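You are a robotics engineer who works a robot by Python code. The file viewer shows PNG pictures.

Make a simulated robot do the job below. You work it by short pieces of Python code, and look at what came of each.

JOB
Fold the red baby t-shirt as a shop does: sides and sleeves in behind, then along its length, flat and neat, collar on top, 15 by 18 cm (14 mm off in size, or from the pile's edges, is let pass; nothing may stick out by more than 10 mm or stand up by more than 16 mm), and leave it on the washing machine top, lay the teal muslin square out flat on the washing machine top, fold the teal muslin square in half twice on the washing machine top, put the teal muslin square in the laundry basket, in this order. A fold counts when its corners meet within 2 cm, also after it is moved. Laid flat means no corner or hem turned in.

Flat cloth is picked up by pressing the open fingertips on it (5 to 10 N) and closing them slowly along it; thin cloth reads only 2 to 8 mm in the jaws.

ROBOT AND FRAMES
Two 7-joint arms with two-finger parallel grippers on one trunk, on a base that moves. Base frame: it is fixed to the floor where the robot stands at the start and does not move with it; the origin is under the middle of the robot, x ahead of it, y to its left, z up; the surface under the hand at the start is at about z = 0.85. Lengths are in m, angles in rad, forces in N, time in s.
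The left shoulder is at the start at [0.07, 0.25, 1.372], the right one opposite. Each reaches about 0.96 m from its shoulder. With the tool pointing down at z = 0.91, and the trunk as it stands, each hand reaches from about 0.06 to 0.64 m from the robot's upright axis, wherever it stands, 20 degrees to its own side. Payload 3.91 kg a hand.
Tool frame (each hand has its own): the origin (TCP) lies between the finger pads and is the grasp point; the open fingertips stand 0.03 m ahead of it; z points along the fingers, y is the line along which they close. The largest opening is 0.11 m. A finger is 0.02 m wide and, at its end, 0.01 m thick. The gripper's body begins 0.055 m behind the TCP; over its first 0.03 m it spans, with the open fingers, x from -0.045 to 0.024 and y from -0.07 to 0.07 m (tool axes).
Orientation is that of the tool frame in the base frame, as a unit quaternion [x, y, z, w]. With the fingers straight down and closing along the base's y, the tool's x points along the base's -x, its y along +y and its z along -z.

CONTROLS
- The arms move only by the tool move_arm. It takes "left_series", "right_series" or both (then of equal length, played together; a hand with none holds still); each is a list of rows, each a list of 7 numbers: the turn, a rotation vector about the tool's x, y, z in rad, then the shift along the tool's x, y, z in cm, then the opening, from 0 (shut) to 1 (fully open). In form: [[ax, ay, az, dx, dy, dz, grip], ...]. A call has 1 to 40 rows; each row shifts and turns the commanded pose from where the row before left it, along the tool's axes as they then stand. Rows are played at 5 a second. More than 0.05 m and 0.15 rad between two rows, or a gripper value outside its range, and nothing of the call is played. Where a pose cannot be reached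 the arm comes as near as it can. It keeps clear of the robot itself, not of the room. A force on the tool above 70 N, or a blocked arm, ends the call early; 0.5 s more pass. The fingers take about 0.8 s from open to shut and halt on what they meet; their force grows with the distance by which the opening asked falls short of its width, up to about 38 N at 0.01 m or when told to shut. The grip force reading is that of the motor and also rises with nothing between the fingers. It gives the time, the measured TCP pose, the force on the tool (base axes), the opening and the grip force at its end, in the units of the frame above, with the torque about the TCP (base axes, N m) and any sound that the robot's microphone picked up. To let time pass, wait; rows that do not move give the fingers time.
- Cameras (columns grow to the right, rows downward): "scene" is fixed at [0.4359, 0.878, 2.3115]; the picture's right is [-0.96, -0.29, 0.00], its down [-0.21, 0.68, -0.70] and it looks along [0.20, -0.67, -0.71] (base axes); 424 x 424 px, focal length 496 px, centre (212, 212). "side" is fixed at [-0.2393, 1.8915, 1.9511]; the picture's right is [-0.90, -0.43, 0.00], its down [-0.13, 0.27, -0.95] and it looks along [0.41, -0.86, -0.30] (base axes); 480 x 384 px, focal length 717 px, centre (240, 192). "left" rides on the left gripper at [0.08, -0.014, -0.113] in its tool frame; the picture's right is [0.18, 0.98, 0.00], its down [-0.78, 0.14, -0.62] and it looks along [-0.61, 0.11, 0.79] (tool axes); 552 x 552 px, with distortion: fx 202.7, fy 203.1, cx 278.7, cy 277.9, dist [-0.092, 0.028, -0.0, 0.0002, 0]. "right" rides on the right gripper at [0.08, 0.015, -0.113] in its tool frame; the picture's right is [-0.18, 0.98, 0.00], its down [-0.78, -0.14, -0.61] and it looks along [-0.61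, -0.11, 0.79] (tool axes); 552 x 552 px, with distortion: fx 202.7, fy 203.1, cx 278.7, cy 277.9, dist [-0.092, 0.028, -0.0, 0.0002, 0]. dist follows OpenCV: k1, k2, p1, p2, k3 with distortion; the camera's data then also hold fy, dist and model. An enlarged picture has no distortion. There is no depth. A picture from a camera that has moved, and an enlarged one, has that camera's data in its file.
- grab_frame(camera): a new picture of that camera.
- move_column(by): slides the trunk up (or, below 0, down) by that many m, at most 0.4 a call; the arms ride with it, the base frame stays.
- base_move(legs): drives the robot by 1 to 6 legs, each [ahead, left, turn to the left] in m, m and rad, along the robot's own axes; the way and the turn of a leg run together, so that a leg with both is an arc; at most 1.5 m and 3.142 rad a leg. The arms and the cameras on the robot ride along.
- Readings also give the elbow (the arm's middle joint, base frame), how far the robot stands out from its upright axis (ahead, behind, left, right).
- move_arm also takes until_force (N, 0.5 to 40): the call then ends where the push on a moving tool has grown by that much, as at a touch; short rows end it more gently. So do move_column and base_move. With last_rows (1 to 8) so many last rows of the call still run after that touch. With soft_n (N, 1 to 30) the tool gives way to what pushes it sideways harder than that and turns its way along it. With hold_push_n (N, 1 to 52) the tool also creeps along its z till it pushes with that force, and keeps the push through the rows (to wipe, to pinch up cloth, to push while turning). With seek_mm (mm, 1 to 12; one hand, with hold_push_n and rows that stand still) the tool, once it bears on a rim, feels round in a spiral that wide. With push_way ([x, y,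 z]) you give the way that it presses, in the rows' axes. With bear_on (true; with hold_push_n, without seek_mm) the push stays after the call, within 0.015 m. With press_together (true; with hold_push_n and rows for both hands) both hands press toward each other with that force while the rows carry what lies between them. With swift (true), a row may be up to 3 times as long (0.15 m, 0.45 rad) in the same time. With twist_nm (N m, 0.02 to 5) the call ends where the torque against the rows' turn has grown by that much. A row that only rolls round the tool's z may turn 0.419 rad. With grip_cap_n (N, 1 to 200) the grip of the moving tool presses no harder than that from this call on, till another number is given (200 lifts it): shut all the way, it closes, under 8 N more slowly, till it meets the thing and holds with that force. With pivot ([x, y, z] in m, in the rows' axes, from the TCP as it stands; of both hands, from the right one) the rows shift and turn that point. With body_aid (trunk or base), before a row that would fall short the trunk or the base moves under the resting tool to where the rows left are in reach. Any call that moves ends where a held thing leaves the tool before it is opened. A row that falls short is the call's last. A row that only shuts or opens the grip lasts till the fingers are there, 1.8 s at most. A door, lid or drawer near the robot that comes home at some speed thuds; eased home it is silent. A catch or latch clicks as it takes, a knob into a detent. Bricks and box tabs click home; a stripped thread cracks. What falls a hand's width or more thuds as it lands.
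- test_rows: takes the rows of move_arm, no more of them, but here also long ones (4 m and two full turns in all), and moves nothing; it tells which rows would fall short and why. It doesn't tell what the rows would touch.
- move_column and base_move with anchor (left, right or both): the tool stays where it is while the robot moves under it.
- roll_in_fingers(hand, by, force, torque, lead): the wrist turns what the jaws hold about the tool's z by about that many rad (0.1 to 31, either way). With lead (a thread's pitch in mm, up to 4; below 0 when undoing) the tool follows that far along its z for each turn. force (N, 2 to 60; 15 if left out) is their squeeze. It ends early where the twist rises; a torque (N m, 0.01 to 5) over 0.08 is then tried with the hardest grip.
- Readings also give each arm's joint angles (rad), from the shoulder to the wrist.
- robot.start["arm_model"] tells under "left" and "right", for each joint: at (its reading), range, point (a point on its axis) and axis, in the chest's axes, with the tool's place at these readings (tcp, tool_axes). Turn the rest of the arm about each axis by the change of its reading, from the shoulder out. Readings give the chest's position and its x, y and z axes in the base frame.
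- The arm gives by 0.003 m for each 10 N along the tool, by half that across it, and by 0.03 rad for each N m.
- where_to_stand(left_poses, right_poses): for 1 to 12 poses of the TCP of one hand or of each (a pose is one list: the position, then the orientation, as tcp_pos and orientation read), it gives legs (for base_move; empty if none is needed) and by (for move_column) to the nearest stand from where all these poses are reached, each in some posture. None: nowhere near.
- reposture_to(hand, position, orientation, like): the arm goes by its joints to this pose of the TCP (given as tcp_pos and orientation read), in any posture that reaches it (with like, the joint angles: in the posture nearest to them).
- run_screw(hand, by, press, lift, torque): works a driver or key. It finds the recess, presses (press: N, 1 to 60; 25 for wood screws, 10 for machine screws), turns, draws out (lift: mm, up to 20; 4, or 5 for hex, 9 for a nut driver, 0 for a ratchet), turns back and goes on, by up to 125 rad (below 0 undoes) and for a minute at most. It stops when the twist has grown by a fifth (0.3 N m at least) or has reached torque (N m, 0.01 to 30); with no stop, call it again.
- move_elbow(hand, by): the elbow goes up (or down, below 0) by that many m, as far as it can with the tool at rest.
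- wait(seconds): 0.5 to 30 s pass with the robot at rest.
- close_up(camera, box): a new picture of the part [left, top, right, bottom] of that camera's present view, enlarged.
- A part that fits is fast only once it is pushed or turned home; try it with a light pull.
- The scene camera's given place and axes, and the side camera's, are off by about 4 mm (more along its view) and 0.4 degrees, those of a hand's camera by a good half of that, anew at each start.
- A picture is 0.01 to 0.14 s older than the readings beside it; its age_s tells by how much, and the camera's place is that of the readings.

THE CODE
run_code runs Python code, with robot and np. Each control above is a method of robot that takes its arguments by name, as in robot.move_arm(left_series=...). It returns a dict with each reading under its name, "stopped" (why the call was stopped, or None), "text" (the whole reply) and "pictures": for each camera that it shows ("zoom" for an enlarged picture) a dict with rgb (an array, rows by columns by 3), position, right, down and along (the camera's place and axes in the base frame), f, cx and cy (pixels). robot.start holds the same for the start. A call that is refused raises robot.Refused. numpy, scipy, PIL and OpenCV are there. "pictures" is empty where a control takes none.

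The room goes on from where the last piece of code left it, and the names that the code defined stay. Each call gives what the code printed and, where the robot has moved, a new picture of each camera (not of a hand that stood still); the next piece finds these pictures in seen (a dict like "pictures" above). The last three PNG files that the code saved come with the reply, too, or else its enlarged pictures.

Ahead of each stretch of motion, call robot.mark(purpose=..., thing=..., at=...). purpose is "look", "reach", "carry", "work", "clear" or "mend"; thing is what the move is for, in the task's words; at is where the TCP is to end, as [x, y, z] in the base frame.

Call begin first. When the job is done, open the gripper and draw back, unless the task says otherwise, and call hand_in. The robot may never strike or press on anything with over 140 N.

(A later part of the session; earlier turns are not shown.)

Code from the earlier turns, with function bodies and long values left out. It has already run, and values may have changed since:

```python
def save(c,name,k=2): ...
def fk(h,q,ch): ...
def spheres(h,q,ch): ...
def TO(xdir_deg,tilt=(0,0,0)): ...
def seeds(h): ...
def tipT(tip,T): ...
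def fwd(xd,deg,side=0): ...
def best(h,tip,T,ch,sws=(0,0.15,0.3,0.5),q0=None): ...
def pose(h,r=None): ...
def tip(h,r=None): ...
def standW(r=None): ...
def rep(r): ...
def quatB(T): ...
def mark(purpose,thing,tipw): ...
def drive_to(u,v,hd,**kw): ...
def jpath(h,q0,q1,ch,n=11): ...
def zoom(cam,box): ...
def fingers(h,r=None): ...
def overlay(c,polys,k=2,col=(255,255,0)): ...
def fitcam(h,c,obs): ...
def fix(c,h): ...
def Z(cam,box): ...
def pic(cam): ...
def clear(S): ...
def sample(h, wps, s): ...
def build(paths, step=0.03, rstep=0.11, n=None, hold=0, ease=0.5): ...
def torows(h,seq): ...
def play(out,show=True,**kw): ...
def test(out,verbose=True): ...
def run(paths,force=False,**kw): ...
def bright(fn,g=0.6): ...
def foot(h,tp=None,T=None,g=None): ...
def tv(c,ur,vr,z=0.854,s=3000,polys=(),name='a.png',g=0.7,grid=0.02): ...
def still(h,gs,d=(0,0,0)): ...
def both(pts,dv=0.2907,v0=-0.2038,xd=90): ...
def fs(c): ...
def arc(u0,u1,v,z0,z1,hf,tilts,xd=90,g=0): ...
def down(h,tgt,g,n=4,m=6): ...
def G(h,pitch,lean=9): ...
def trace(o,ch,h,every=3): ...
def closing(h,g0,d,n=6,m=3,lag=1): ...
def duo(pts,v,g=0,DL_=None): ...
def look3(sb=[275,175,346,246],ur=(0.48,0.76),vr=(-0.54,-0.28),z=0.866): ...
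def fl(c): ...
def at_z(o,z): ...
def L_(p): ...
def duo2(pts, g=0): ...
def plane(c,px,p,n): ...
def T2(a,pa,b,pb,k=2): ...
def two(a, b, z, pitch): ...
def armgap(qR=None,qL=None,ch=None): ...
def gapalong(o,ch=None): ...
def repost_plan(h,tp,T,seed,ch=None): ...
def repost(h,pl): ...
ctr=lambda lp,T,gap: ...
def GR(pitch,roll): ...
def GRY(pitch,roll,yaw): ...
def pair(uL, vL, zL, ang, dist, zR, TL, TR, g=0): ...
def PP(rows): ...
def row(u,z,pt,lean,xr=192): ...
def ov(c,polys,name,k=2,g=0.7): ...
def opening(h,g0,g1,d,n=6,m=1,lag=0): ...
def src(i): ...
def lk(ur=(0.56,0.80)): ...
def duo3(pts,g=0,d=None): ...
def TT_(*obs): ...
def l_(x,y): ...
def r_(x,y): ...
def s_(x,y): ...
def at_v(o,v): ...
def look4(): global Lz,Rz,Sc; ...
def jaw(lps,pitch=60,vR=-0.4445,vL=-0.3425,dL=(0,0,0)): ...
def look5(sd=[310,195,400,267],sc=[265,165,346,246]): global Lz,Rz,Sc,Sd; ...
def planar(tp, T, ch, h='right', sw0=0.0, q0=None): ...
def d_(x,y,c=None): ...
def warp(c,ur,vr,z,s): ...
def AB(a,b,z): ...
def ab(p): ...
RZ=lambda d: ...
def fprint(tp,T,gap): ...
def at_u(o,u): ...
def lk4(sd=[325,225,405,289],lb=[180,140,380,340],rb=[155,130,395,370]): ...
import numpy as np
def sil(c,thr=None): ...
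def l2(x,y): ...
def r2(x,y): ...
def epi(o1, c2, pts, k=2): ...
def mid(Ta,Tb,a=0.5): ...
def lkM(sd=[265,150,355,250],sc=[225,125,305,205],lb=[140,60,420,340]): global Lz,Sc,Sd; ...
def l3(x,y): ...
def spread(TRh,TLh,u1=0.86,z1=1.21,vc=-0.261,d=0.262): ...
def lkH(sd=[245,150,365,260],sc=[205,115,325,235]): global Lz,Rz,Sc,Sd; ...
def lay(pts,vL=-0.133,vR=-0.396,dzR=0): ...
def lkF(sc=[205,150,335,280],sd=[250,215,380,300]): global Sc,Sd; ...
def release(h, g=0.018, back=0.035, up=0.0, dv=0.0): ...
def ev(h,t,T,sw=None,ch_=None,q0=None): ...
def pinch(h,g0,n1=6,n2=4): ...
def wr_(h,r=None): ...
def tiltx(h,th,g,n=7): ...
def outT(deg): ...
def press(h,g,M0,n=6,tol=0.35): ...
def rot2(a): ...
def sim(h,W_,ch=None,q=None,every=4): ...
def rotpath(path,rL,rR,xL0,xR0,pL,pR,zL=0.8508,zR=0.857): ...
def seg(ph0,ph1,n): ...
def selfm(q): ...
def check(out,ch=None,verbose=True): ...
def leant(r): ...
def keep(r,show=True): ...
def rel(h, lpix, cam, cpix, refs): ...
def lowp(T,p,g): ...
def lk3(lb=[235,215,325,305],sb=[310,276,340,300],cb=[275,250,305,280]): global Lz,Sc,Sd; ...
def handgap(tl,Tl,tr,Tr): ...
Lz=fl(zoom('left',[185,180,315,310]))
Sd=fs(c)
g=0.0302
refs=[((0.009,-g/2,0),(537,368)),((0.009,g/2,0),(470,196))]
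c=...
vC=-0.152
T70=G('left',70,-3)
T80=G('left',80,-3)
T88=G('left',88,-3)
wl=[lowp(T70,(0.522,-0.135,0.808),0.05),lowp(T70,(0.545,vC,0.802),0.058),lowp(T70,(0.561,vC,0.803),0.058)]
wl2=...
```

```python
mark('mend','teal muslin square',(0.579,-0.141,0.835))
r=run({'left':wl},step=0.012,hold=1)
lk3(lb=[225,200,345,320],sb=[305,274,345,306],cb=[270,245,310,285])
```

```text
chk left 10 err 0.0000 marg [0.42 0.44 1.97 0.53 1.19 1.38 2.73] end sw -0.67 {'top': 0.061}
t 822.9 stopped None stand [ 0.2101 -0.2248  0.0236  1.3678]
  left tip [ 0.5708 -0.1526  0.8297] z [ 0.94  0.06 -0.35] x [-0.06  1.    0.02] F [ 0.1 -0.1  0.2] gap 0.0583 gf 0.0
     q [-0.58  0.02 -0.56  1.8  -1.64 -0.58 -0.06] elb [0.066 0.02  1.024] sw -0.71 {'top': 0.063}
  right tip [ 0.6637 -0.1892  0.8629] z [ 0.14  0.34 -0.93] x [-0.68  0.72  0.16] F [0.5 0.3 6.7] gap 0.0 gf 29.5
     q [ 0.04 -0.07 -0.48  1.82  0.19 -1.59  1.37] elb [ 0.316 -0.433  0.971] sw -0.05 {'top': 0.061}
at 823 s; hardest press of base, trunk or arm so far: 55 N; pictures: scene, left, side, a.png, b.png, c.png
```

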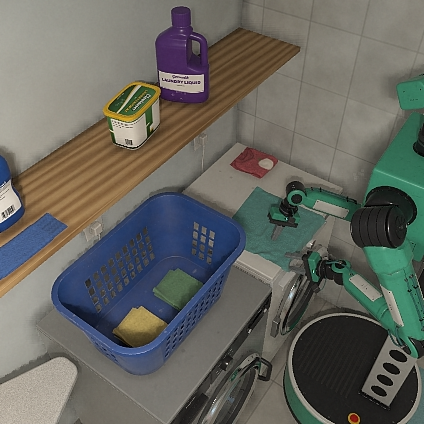

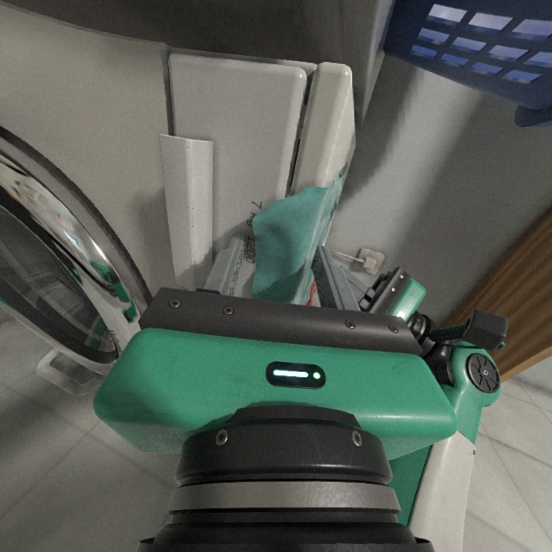

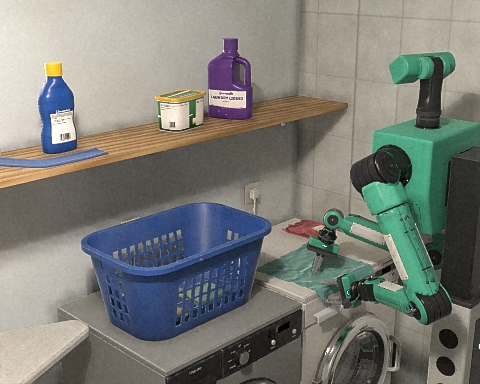

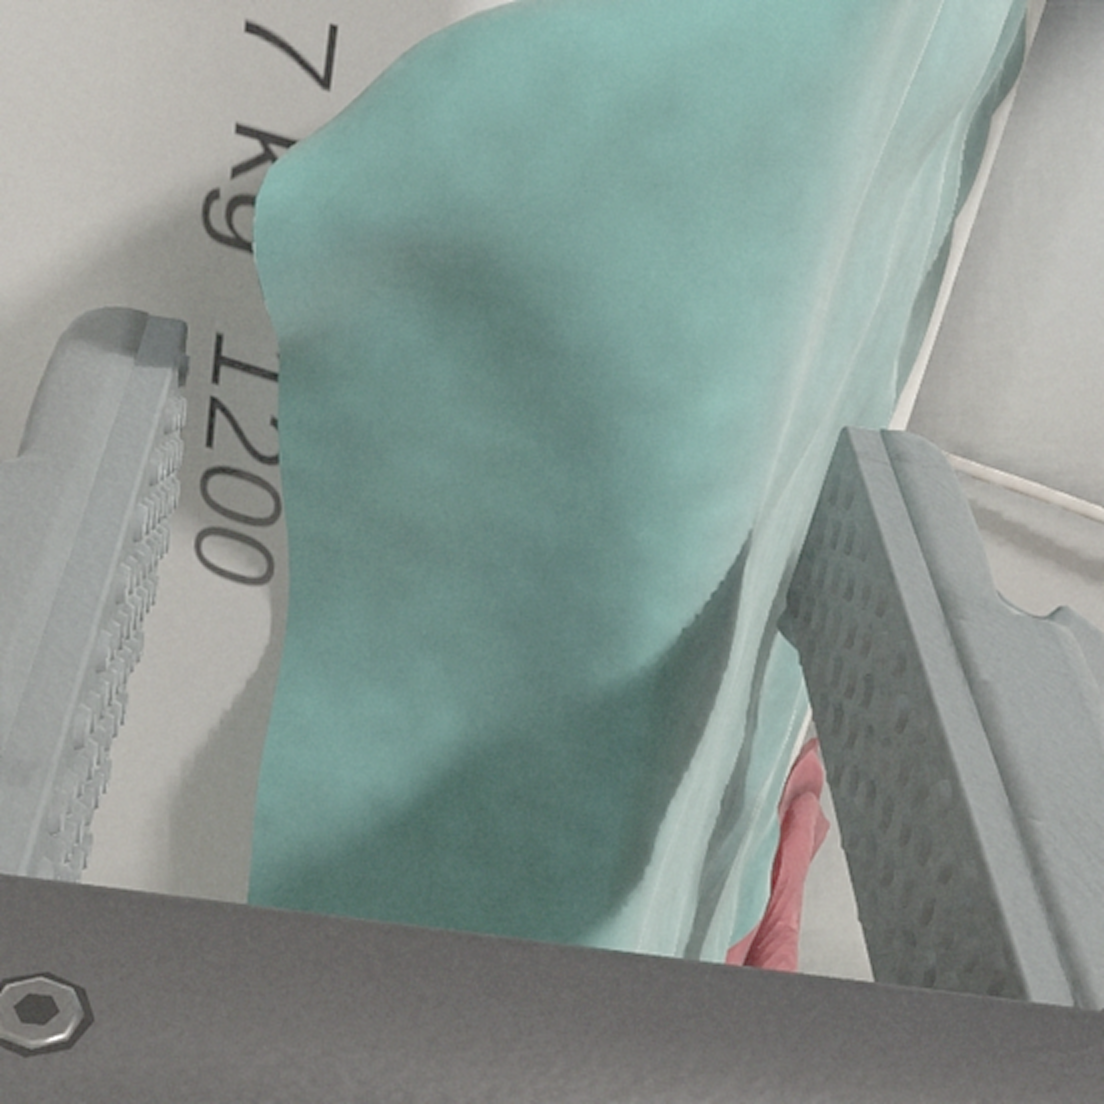

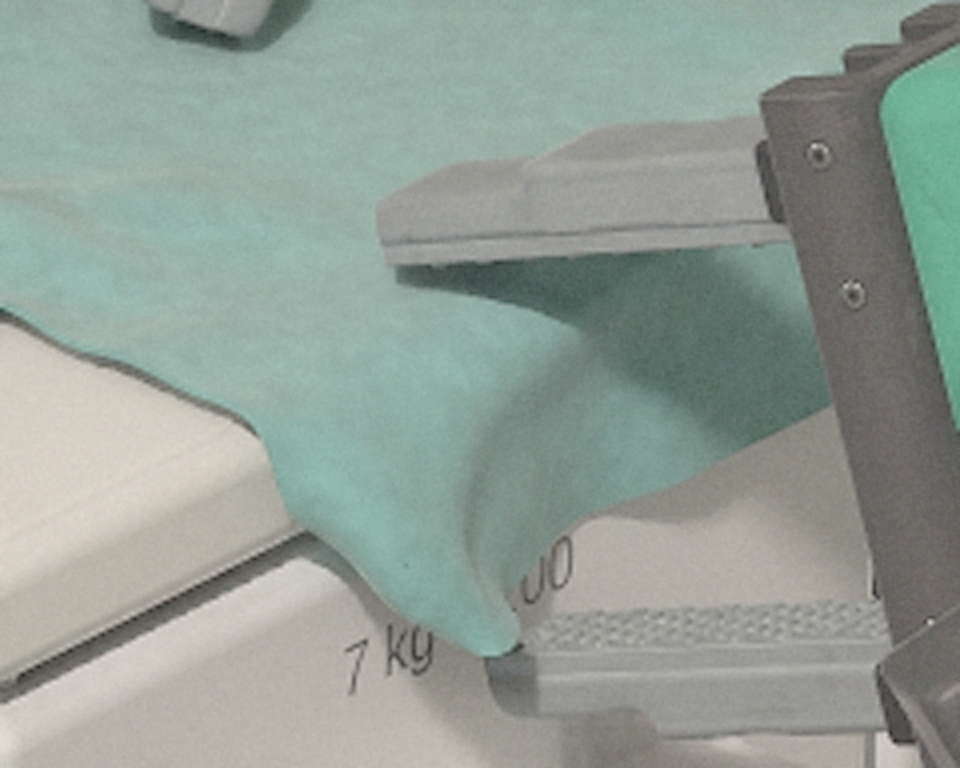

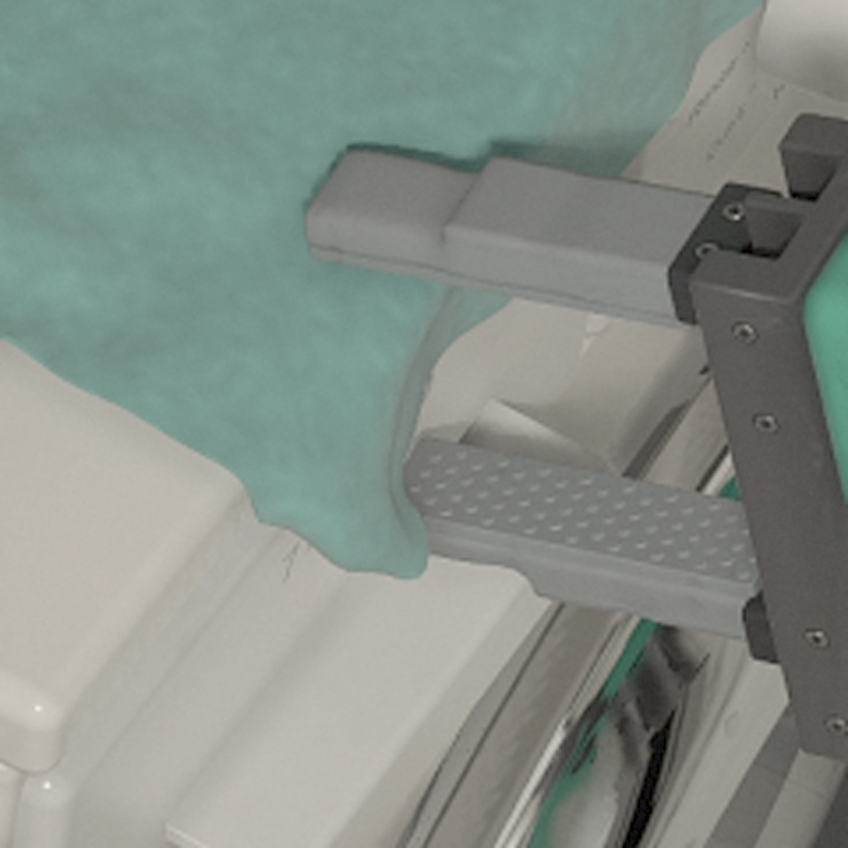

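```python
vC=-0.127;T86=G('left',86,-3)
wl2=[lowp(T70,(0.561,vC,0.804),0.058),lowp(T80,(0.558,vC,0.818),0.045),lowp(T86,(0.550,vC,0.836),0.028),lowp(T86,(0.547,vC,0.849),0.017),lowp(T86,(0.562,vC,0.850),0.015)]
mark('mend','teal muslin square',(0.57,-0.116,0.86))
r=run({'left':wl2},step=0.007,rstep=0.07,hold=1)
lk3(lb=[235,200,335,300],sb=[308,274,342,302],cb=[270,245,305,280])
```

```text
chk left 15 err 0.0000 marg [0.56 0.42 1.86 0.68 0.86 1.16 2.58] end sw -0.50 {'top': 0.06}
t 826.1 stopped None stand [ 0.2101 -0.2248  0.0236  1.3678]
  left tip [ 0.5628 -0.1268  0.857 ] z [ 1.    0.05 -0.07] x [-0.05  1.   -0.  ] F [ 0.5 -1.  -0.1] gap 0.0171 gf 0.0
     q [-0.51  0.2  -0.69  1.74 -2.   -0.81  0.41] elb [0.091 0.093 1.016] sw -0.53 {'top': 0.078}
  right tip [ 0.6638 -0.1891  0.8628] z [ 0.14  0.34 -0.93] x [-0.68  0.72  0.16] F [0.2 0.1 6.7] gap 0.0 gf 29.4
     q [ 0.04 -0.07 -0.48  1.82  0.19 -1.59  1.37] elb [ 0.316 -0.433  0.971] sw -0.05 {'top': 0.061}
at 826 s; hardest press of base, trunk or arm so far: 55 N; pictures: scene, left, side, a.png, b.png, c.png
```

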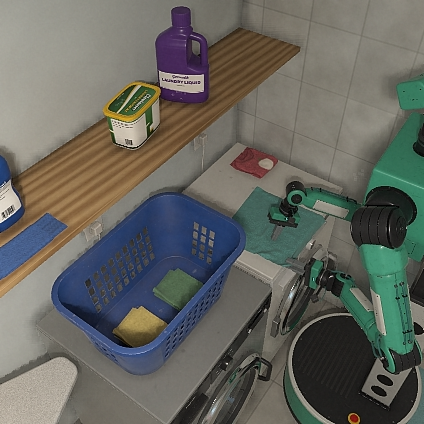

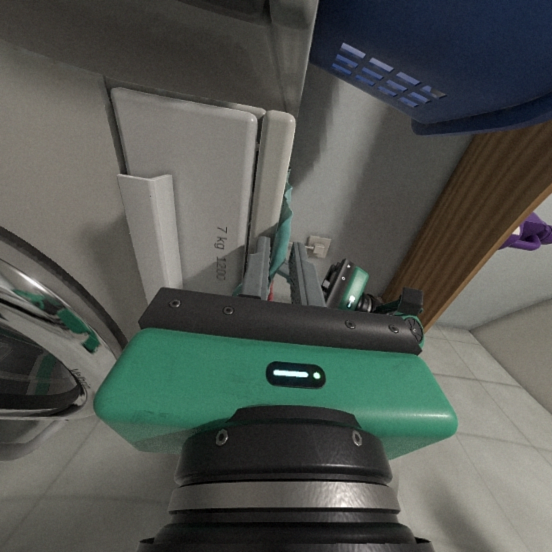

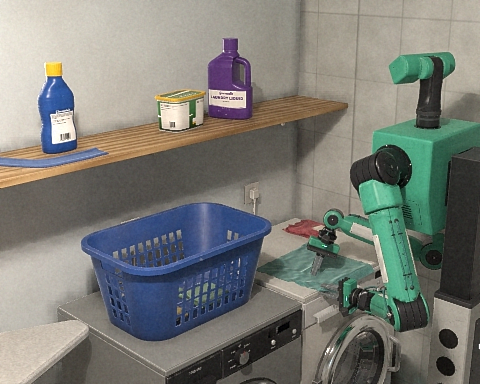

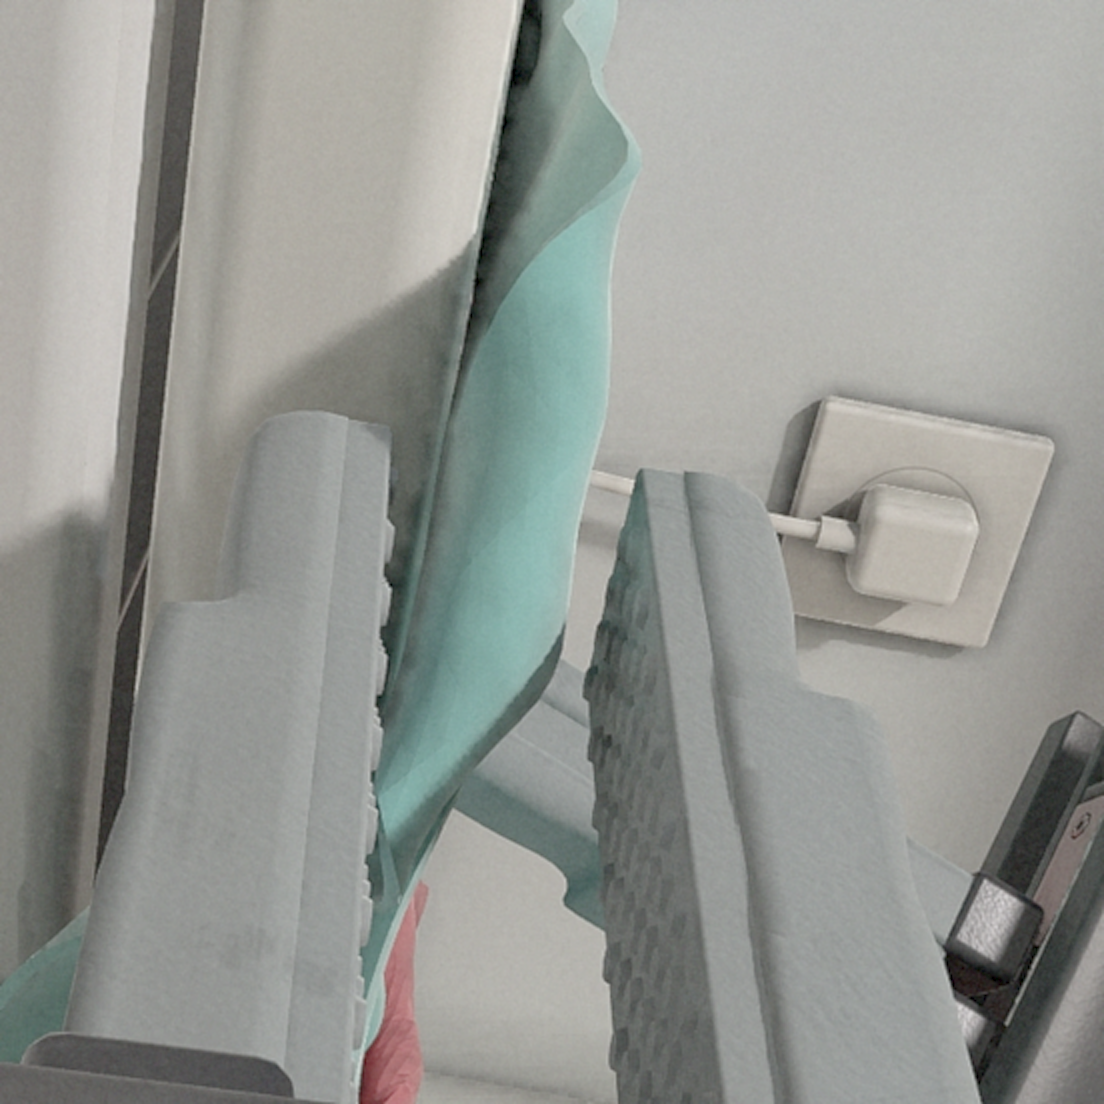

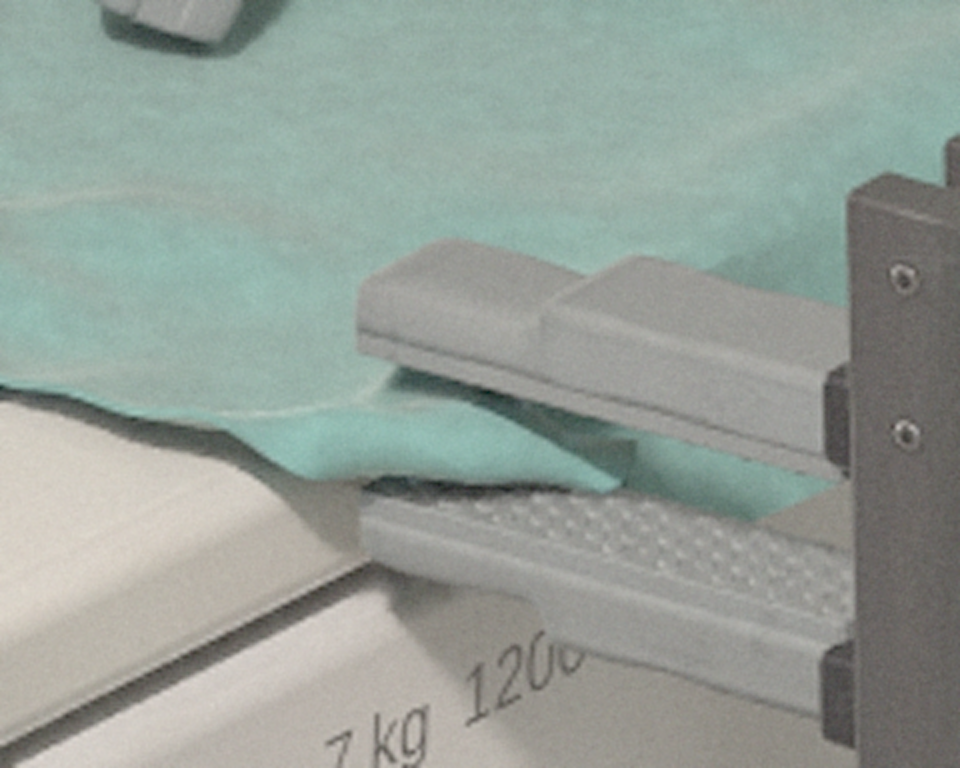

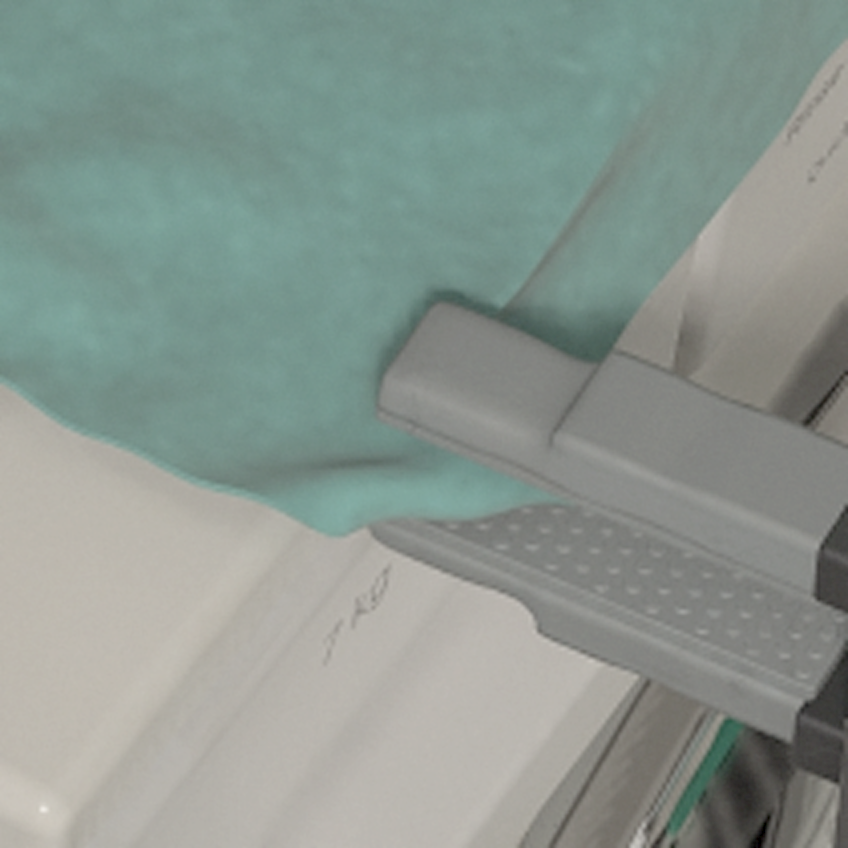

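```python
g=0.0171;refs=[((0.009,-g/2,0),(360,505)),((0.009,g/2,0),(360,348))]
for nm,b,c in [('corner',(617,487),(380,850)),('far',(303,478),(470,335)),('wave',(228,425),(632,165)),('valley',(635,443),(455,800))]:
    print(nm,rel('left',c,Sd,b,refs))
c=zoom('left',[258,225,298,265]);save(c,'a.png',2);bright('a.png',0.55)
c=zoom('left',[255,255,295,295]);save(c,'b.png',2);bright('b.png',0.55)
```

```text
corner (array([ 0.5322, -0.1337,  0.8536]), array([ -5.2,  -5.5, -30.6]), array([0.8, 0.8]))
far (array([ 0.5647, -0.1106,  0.8527]), array([16.1, -4.1,  3. ]), array([1.5, 1.5]))
wave (array([ 0.5683, -0.0984,  0.8622]), array([28.1,  5.7,  6.6]), array([0.6, 0.6]))
valley (array([ 0.5305, -0.1307,  0.8594]), array([ -2.2,   0.1, -32.6]), array([2.3, 2.3]))
at 826 s; hardest press of base, trunk or arm so far: 55 N; pictures: a.png, b.png
```

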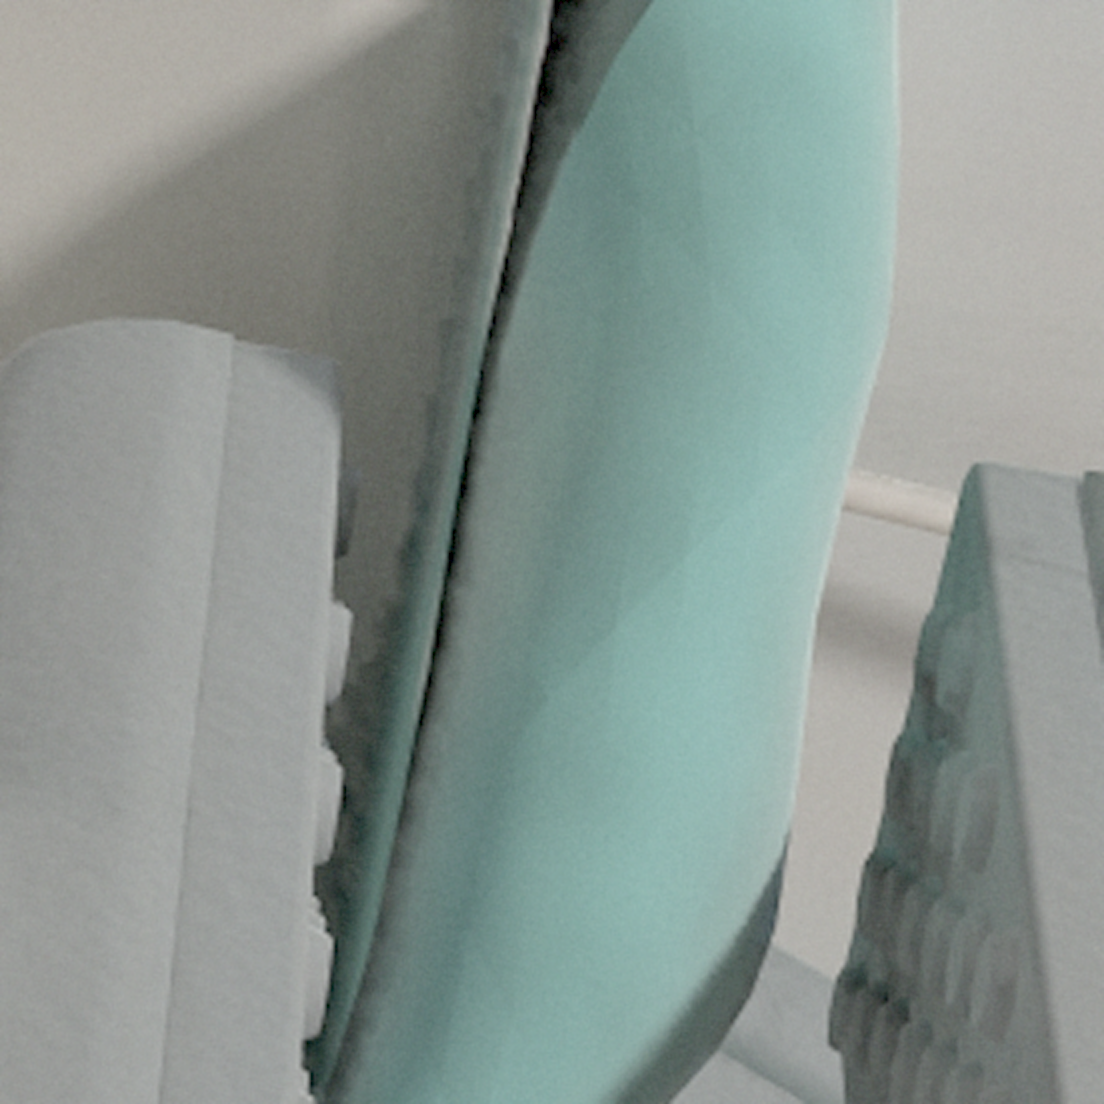

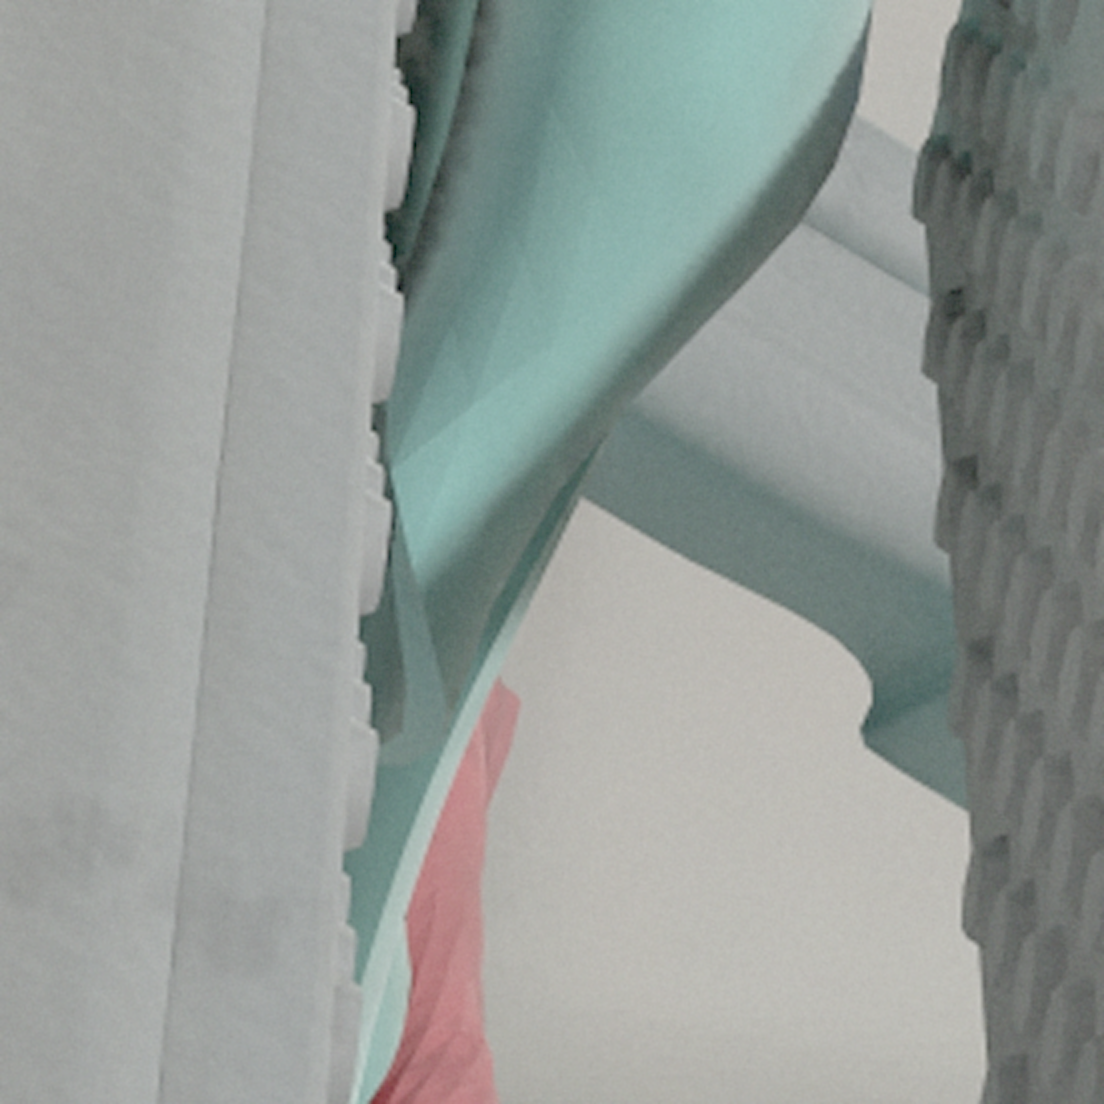

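```python
tr=tip('right');PIN=np.array([0.603,-0.325,0.860]);TP=fwd(104,17)
wl=[lowp(T86,(0.562,-0.137,0.8495),0.015),lowp(T86,(0.5625,-0.16,0.8495),0.013),lowp(T86,(0.5625,-0.183,0.850),0.012)]
wr=[(tr+[-0.003,-0.006,0.014],fwd(130,9,19),0),((0.62,-0.28,0.882),fwd(112,15,6),0),(PIN+[0,0,0.005],TP,0)]
mark('mend','teal muslin square',(0.57,-0.172,0.86))
r=run({'left':wl,'right':wr},step=0.014)
if r:
    r=play({'right':still('right',[0]*6)},hold_push_n=6)
    lk3(lb=[225,170,335,280],sb=[308,270,348,302],cb=[270,238,312,280])
```

```text
chk left 14 err 0.0000 marg [0.65 0.49 1.83 0.78 0.83 1.17 2.6 ] end sw -0.61 {}
 chk right 14 err 0.0000 marg [0.93 0.33 2.09 0.4  2.67 0.32 1.29] end sw -0.10 {'top': 0.068}
  chest margin right 0.05 (start 0.05)
t 829.5 stopped None stand [ 0.2101 -0.2248  0.0236  1.3675]
  left tip [ 0.5628 -0.1831  0.8566] z [ 1.    0.05 -0.06] x [-0.05  1.    0.01] F [ 0.5 -0.  -0.2] gap 0.0113 gf 0.1
     q [-0.48  0.09 -0.74  1.66 -2.05 -0.84  0.37] elb [0.099 0.049 1.007] sw -0.62 {'top': 0.077}
  right tip [ 0.6036 -0.3254  0.8617] z [ 0.29  0.   -0.96] x [-0.23  0.97 -0.07] F [-0.2  0.  -0.9] gap 0.0 gf 30.0
     q [-0.23  0.02 -0.42  2.11 -0.2  -1.62  1.72] elb [ 0.212 -0.471  0.974] sw -0.11 {'wall': 0.08, 'top': 0.072}
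t 830.8 stopped None stand [ 0.2101 -0.2248  0.0236  1.3676]
  left tip [ 0.5624 -0.183   0.8567] z [ 1.    0.05 -0.06] x [-0.05  1.    0.01] F [ 0.8 -0.1 -0.1] gap 0.0113 gf 0.1
     q [-0.48  0.09 -0.74  1.66 -2.05 -0.84  0.37] elb [0.099 0.049 1.007] sw -0.62 {'top': 0.077}
  right tip [ 0.6044 -0.3251  0.8603] z [ 0.29  0.   -0.96] x [-0.23  0.97 -0.07] F [-1.6 -0.   6.1] gap 0.0 gf 29.4
     q [-0.22  0.01 -0.42  2.1  -0.2  -1.61  1.71] elb [ 0.213 -0.47   0.974] sw -0.11 {'top': 0.07}
at 831 s; hardest press of base, trunk or arm so far: 55 N; pictures: scene, right, left, side, a.png, b.png, c.png
```

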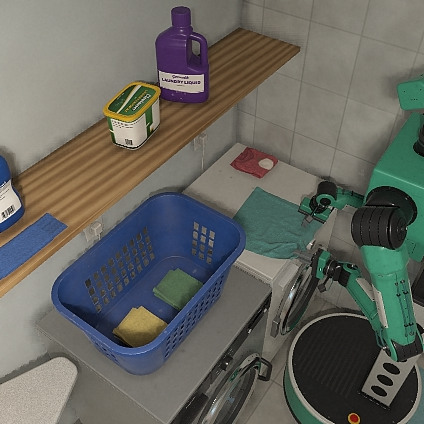

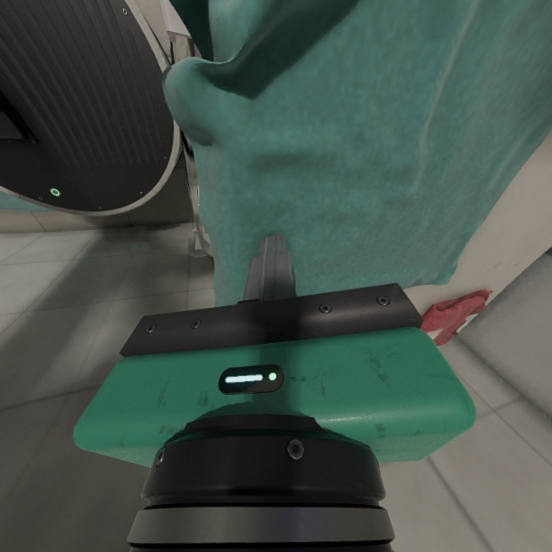

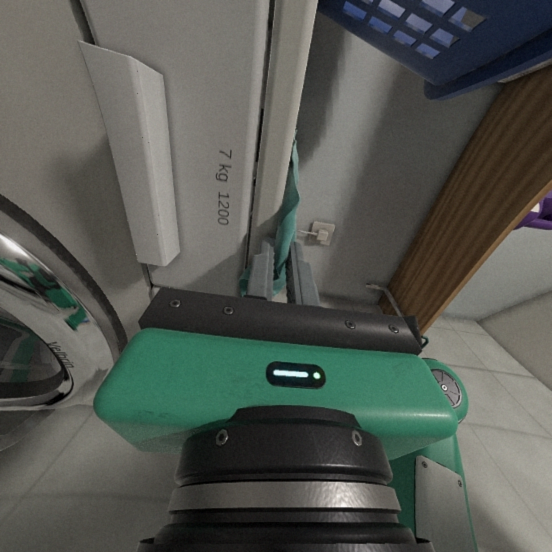

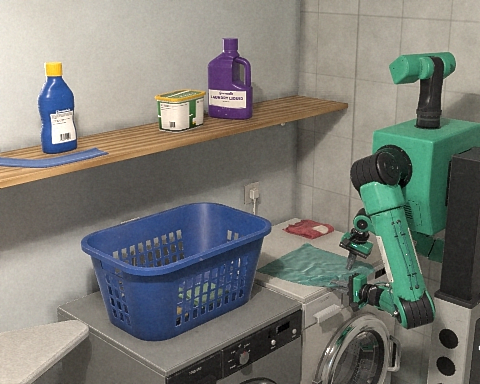

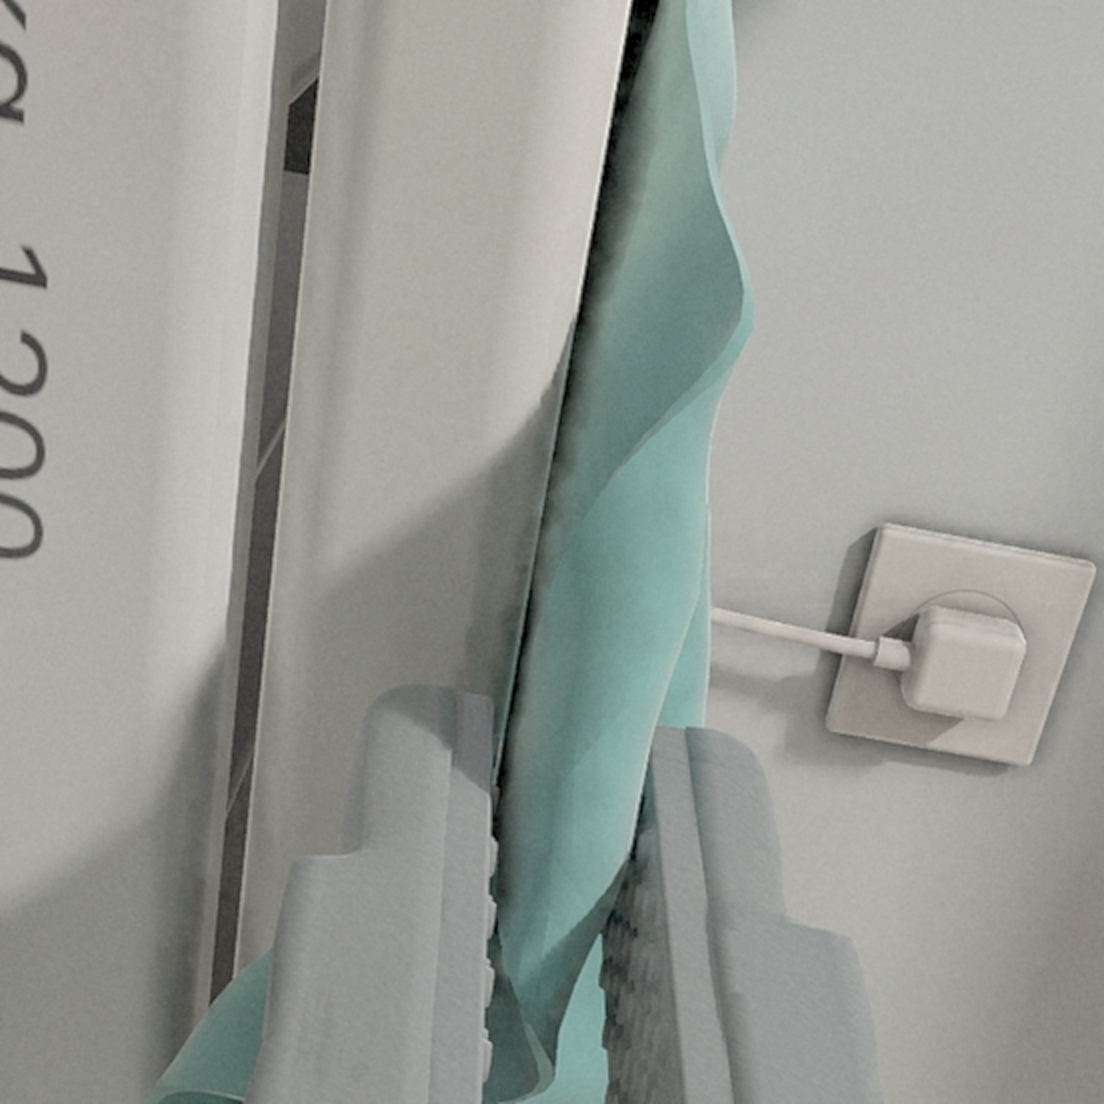

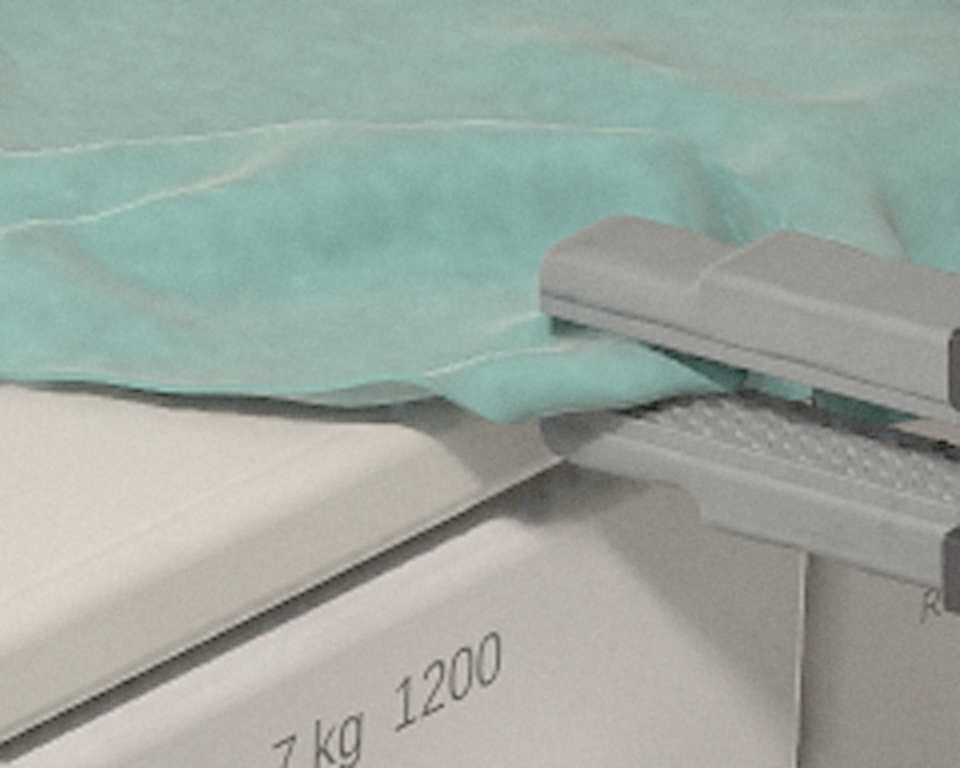

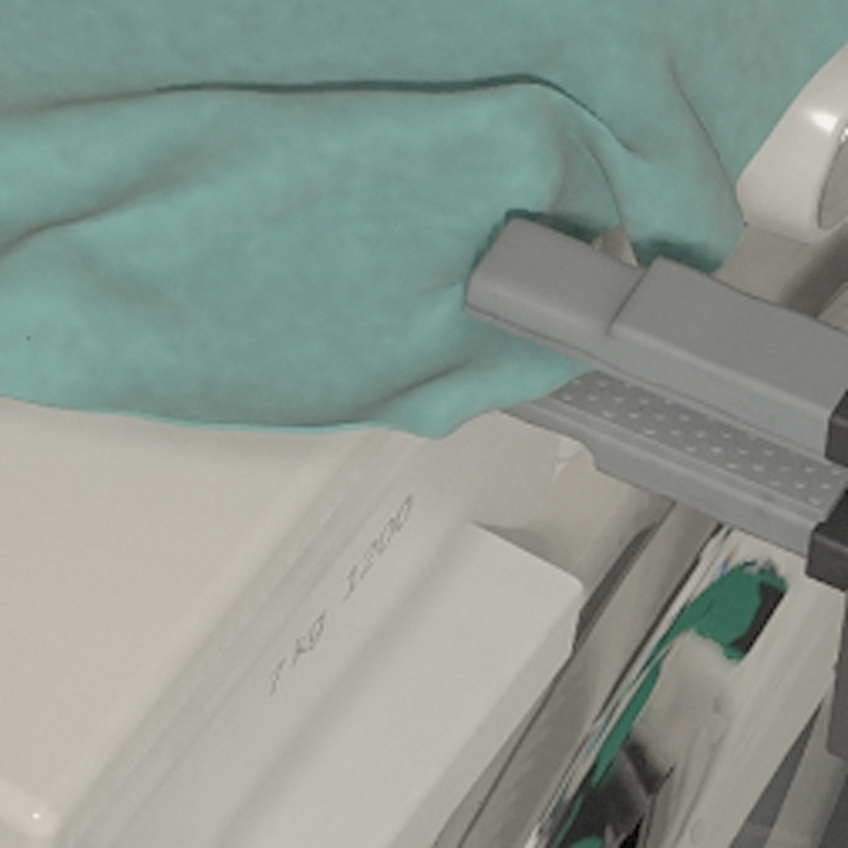

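```python
Rz=zoom('right',[140,0,300,160]);save(Rz,'a.png',2);bright('a.png',0.6)
c=zoom('side',[322,268,358,297]);save(c,'b.png',2);bright('b.png',0.6);Sd=fs(c)
c2=zoom('scene',[205,150,345,290]);_=tv(fs(c2),(0.50,0.95),(-0.50,-0.04),z=0.857,s=2000,name='c.png')
```

```text
at 831 s; hardest press of base, trunk or arm so far: 55 N; pictures: a.png, b.png, c.png
```

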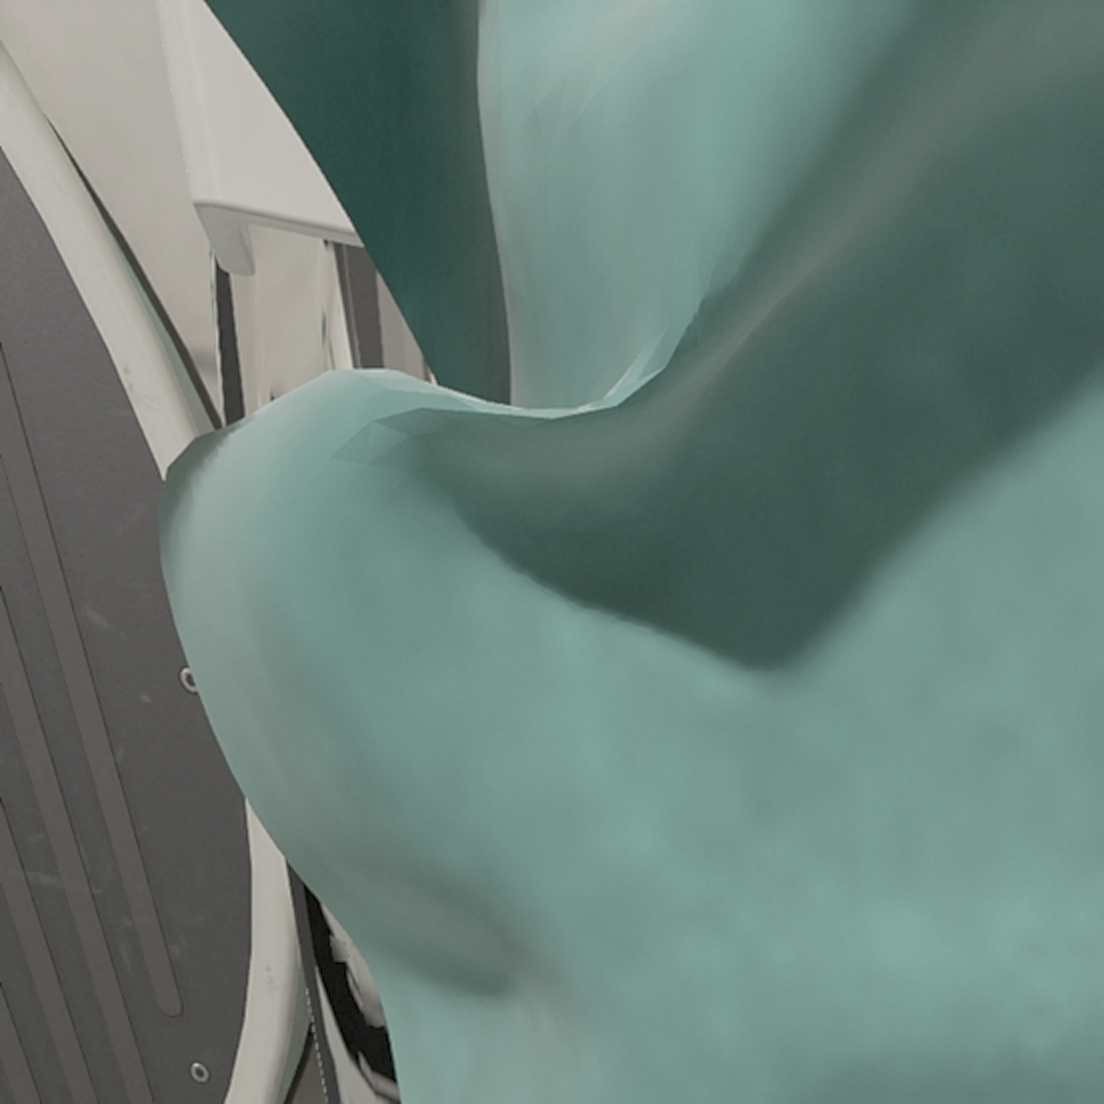

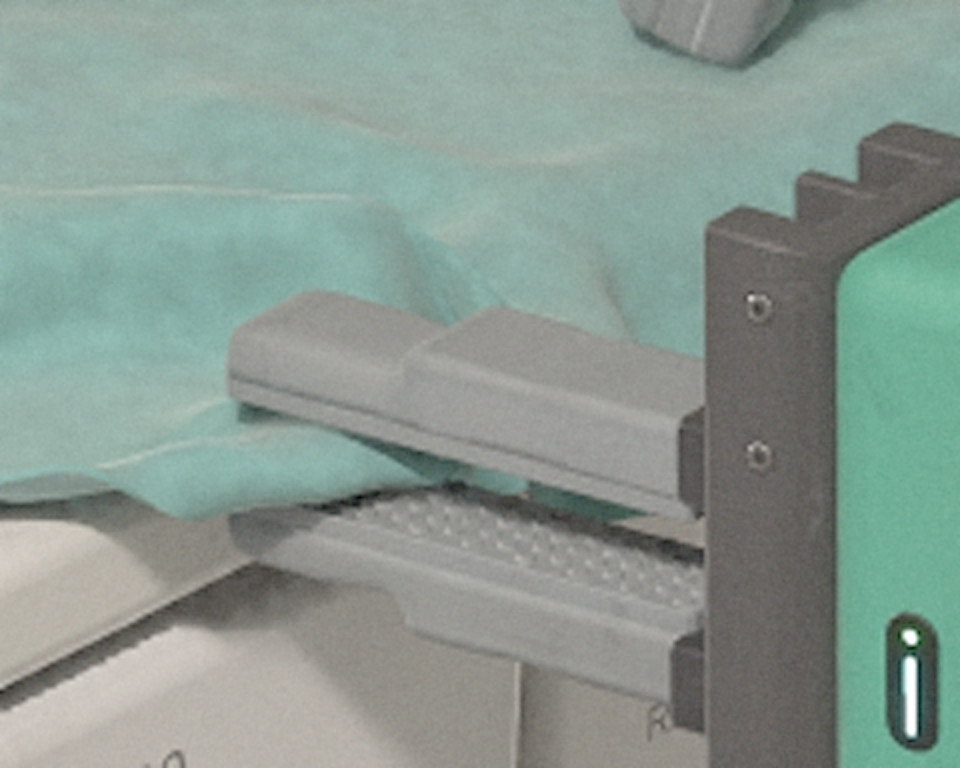

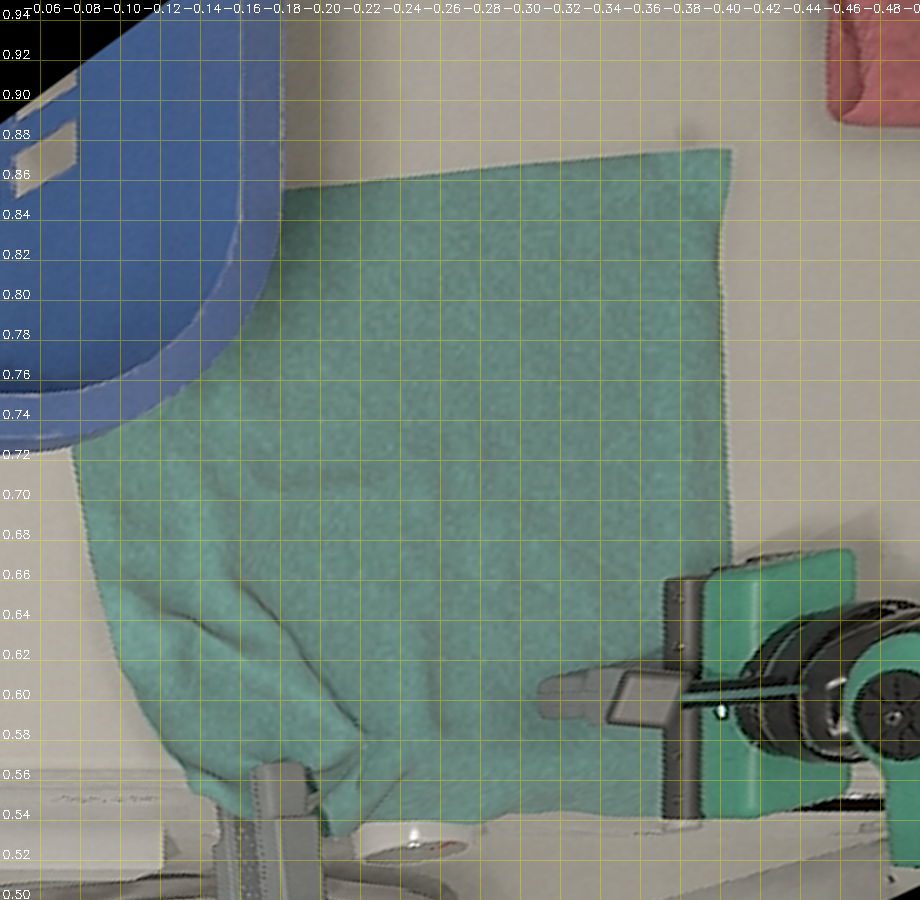

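```python
mark('mend','teal muslin square',(0.58,-0.10,0.87))
r=run({'left':[lowp(T86,(0.5625,-0.181,0.852),0.0045),lowp(T86,(0.563,-0.15,0.860),0.0045),lowp(T80,(0.566,-0.125,0.866),0.0045),lowp(T80,(0.573,-0.114,0.866),0.0045)]},step=0.008,hold=1)
lk3(lb=[225,190,335,300],sb=[300,270,345,306],cb=[262,235,307,280])
c2=zoom('scene',[205,150,345,290]);_=tv(fs(c2),(0.50,0.95),(-0.50,-0.04),z=0.857,s=2000,name='c.png')
```

```text
chk left 13 err 0.0000 marg [0.58 0.49 1.84 0.66 0.82 1.17 2.63] end sw -0.53 {'top': 0.067}
t 834.1 stopped None stand [ 0.2101 -0.2248  0.0236  1.3679]
  left tip [ 0.5729 -0.1149  0.868 ] z [ 0.98  0.05 -0.17] x [-0.05  1.    0.01] F [ 0.3 -0.1 -0.1] gap 0.0043 gf 0.1
     q [-0.57  0.16 -0.58  1.86 -1.84 -0.64  0.22] elb [0.07  0.077 1.026] sw -0.54 {'top': 0.07}
  right tip [ 0.6044 -0.3252  0.8603] z [ 0.3   0.   -0.96] x [-0.23  0.97 -0.07] F [-0.   0.9  5.6] gap 0.0 gf 29.7
     q [-0.23  0.01 -0.42  2.1  -0.2  -1.61  1.71] elb [ 0.212 -0.47   0.974] sw -0.11 {'top': 0.071}
at 834 s; hardest press of base, trunk or arm so far: 55 N; pictures: scene, left, side, a.png, b.png, c.png
```

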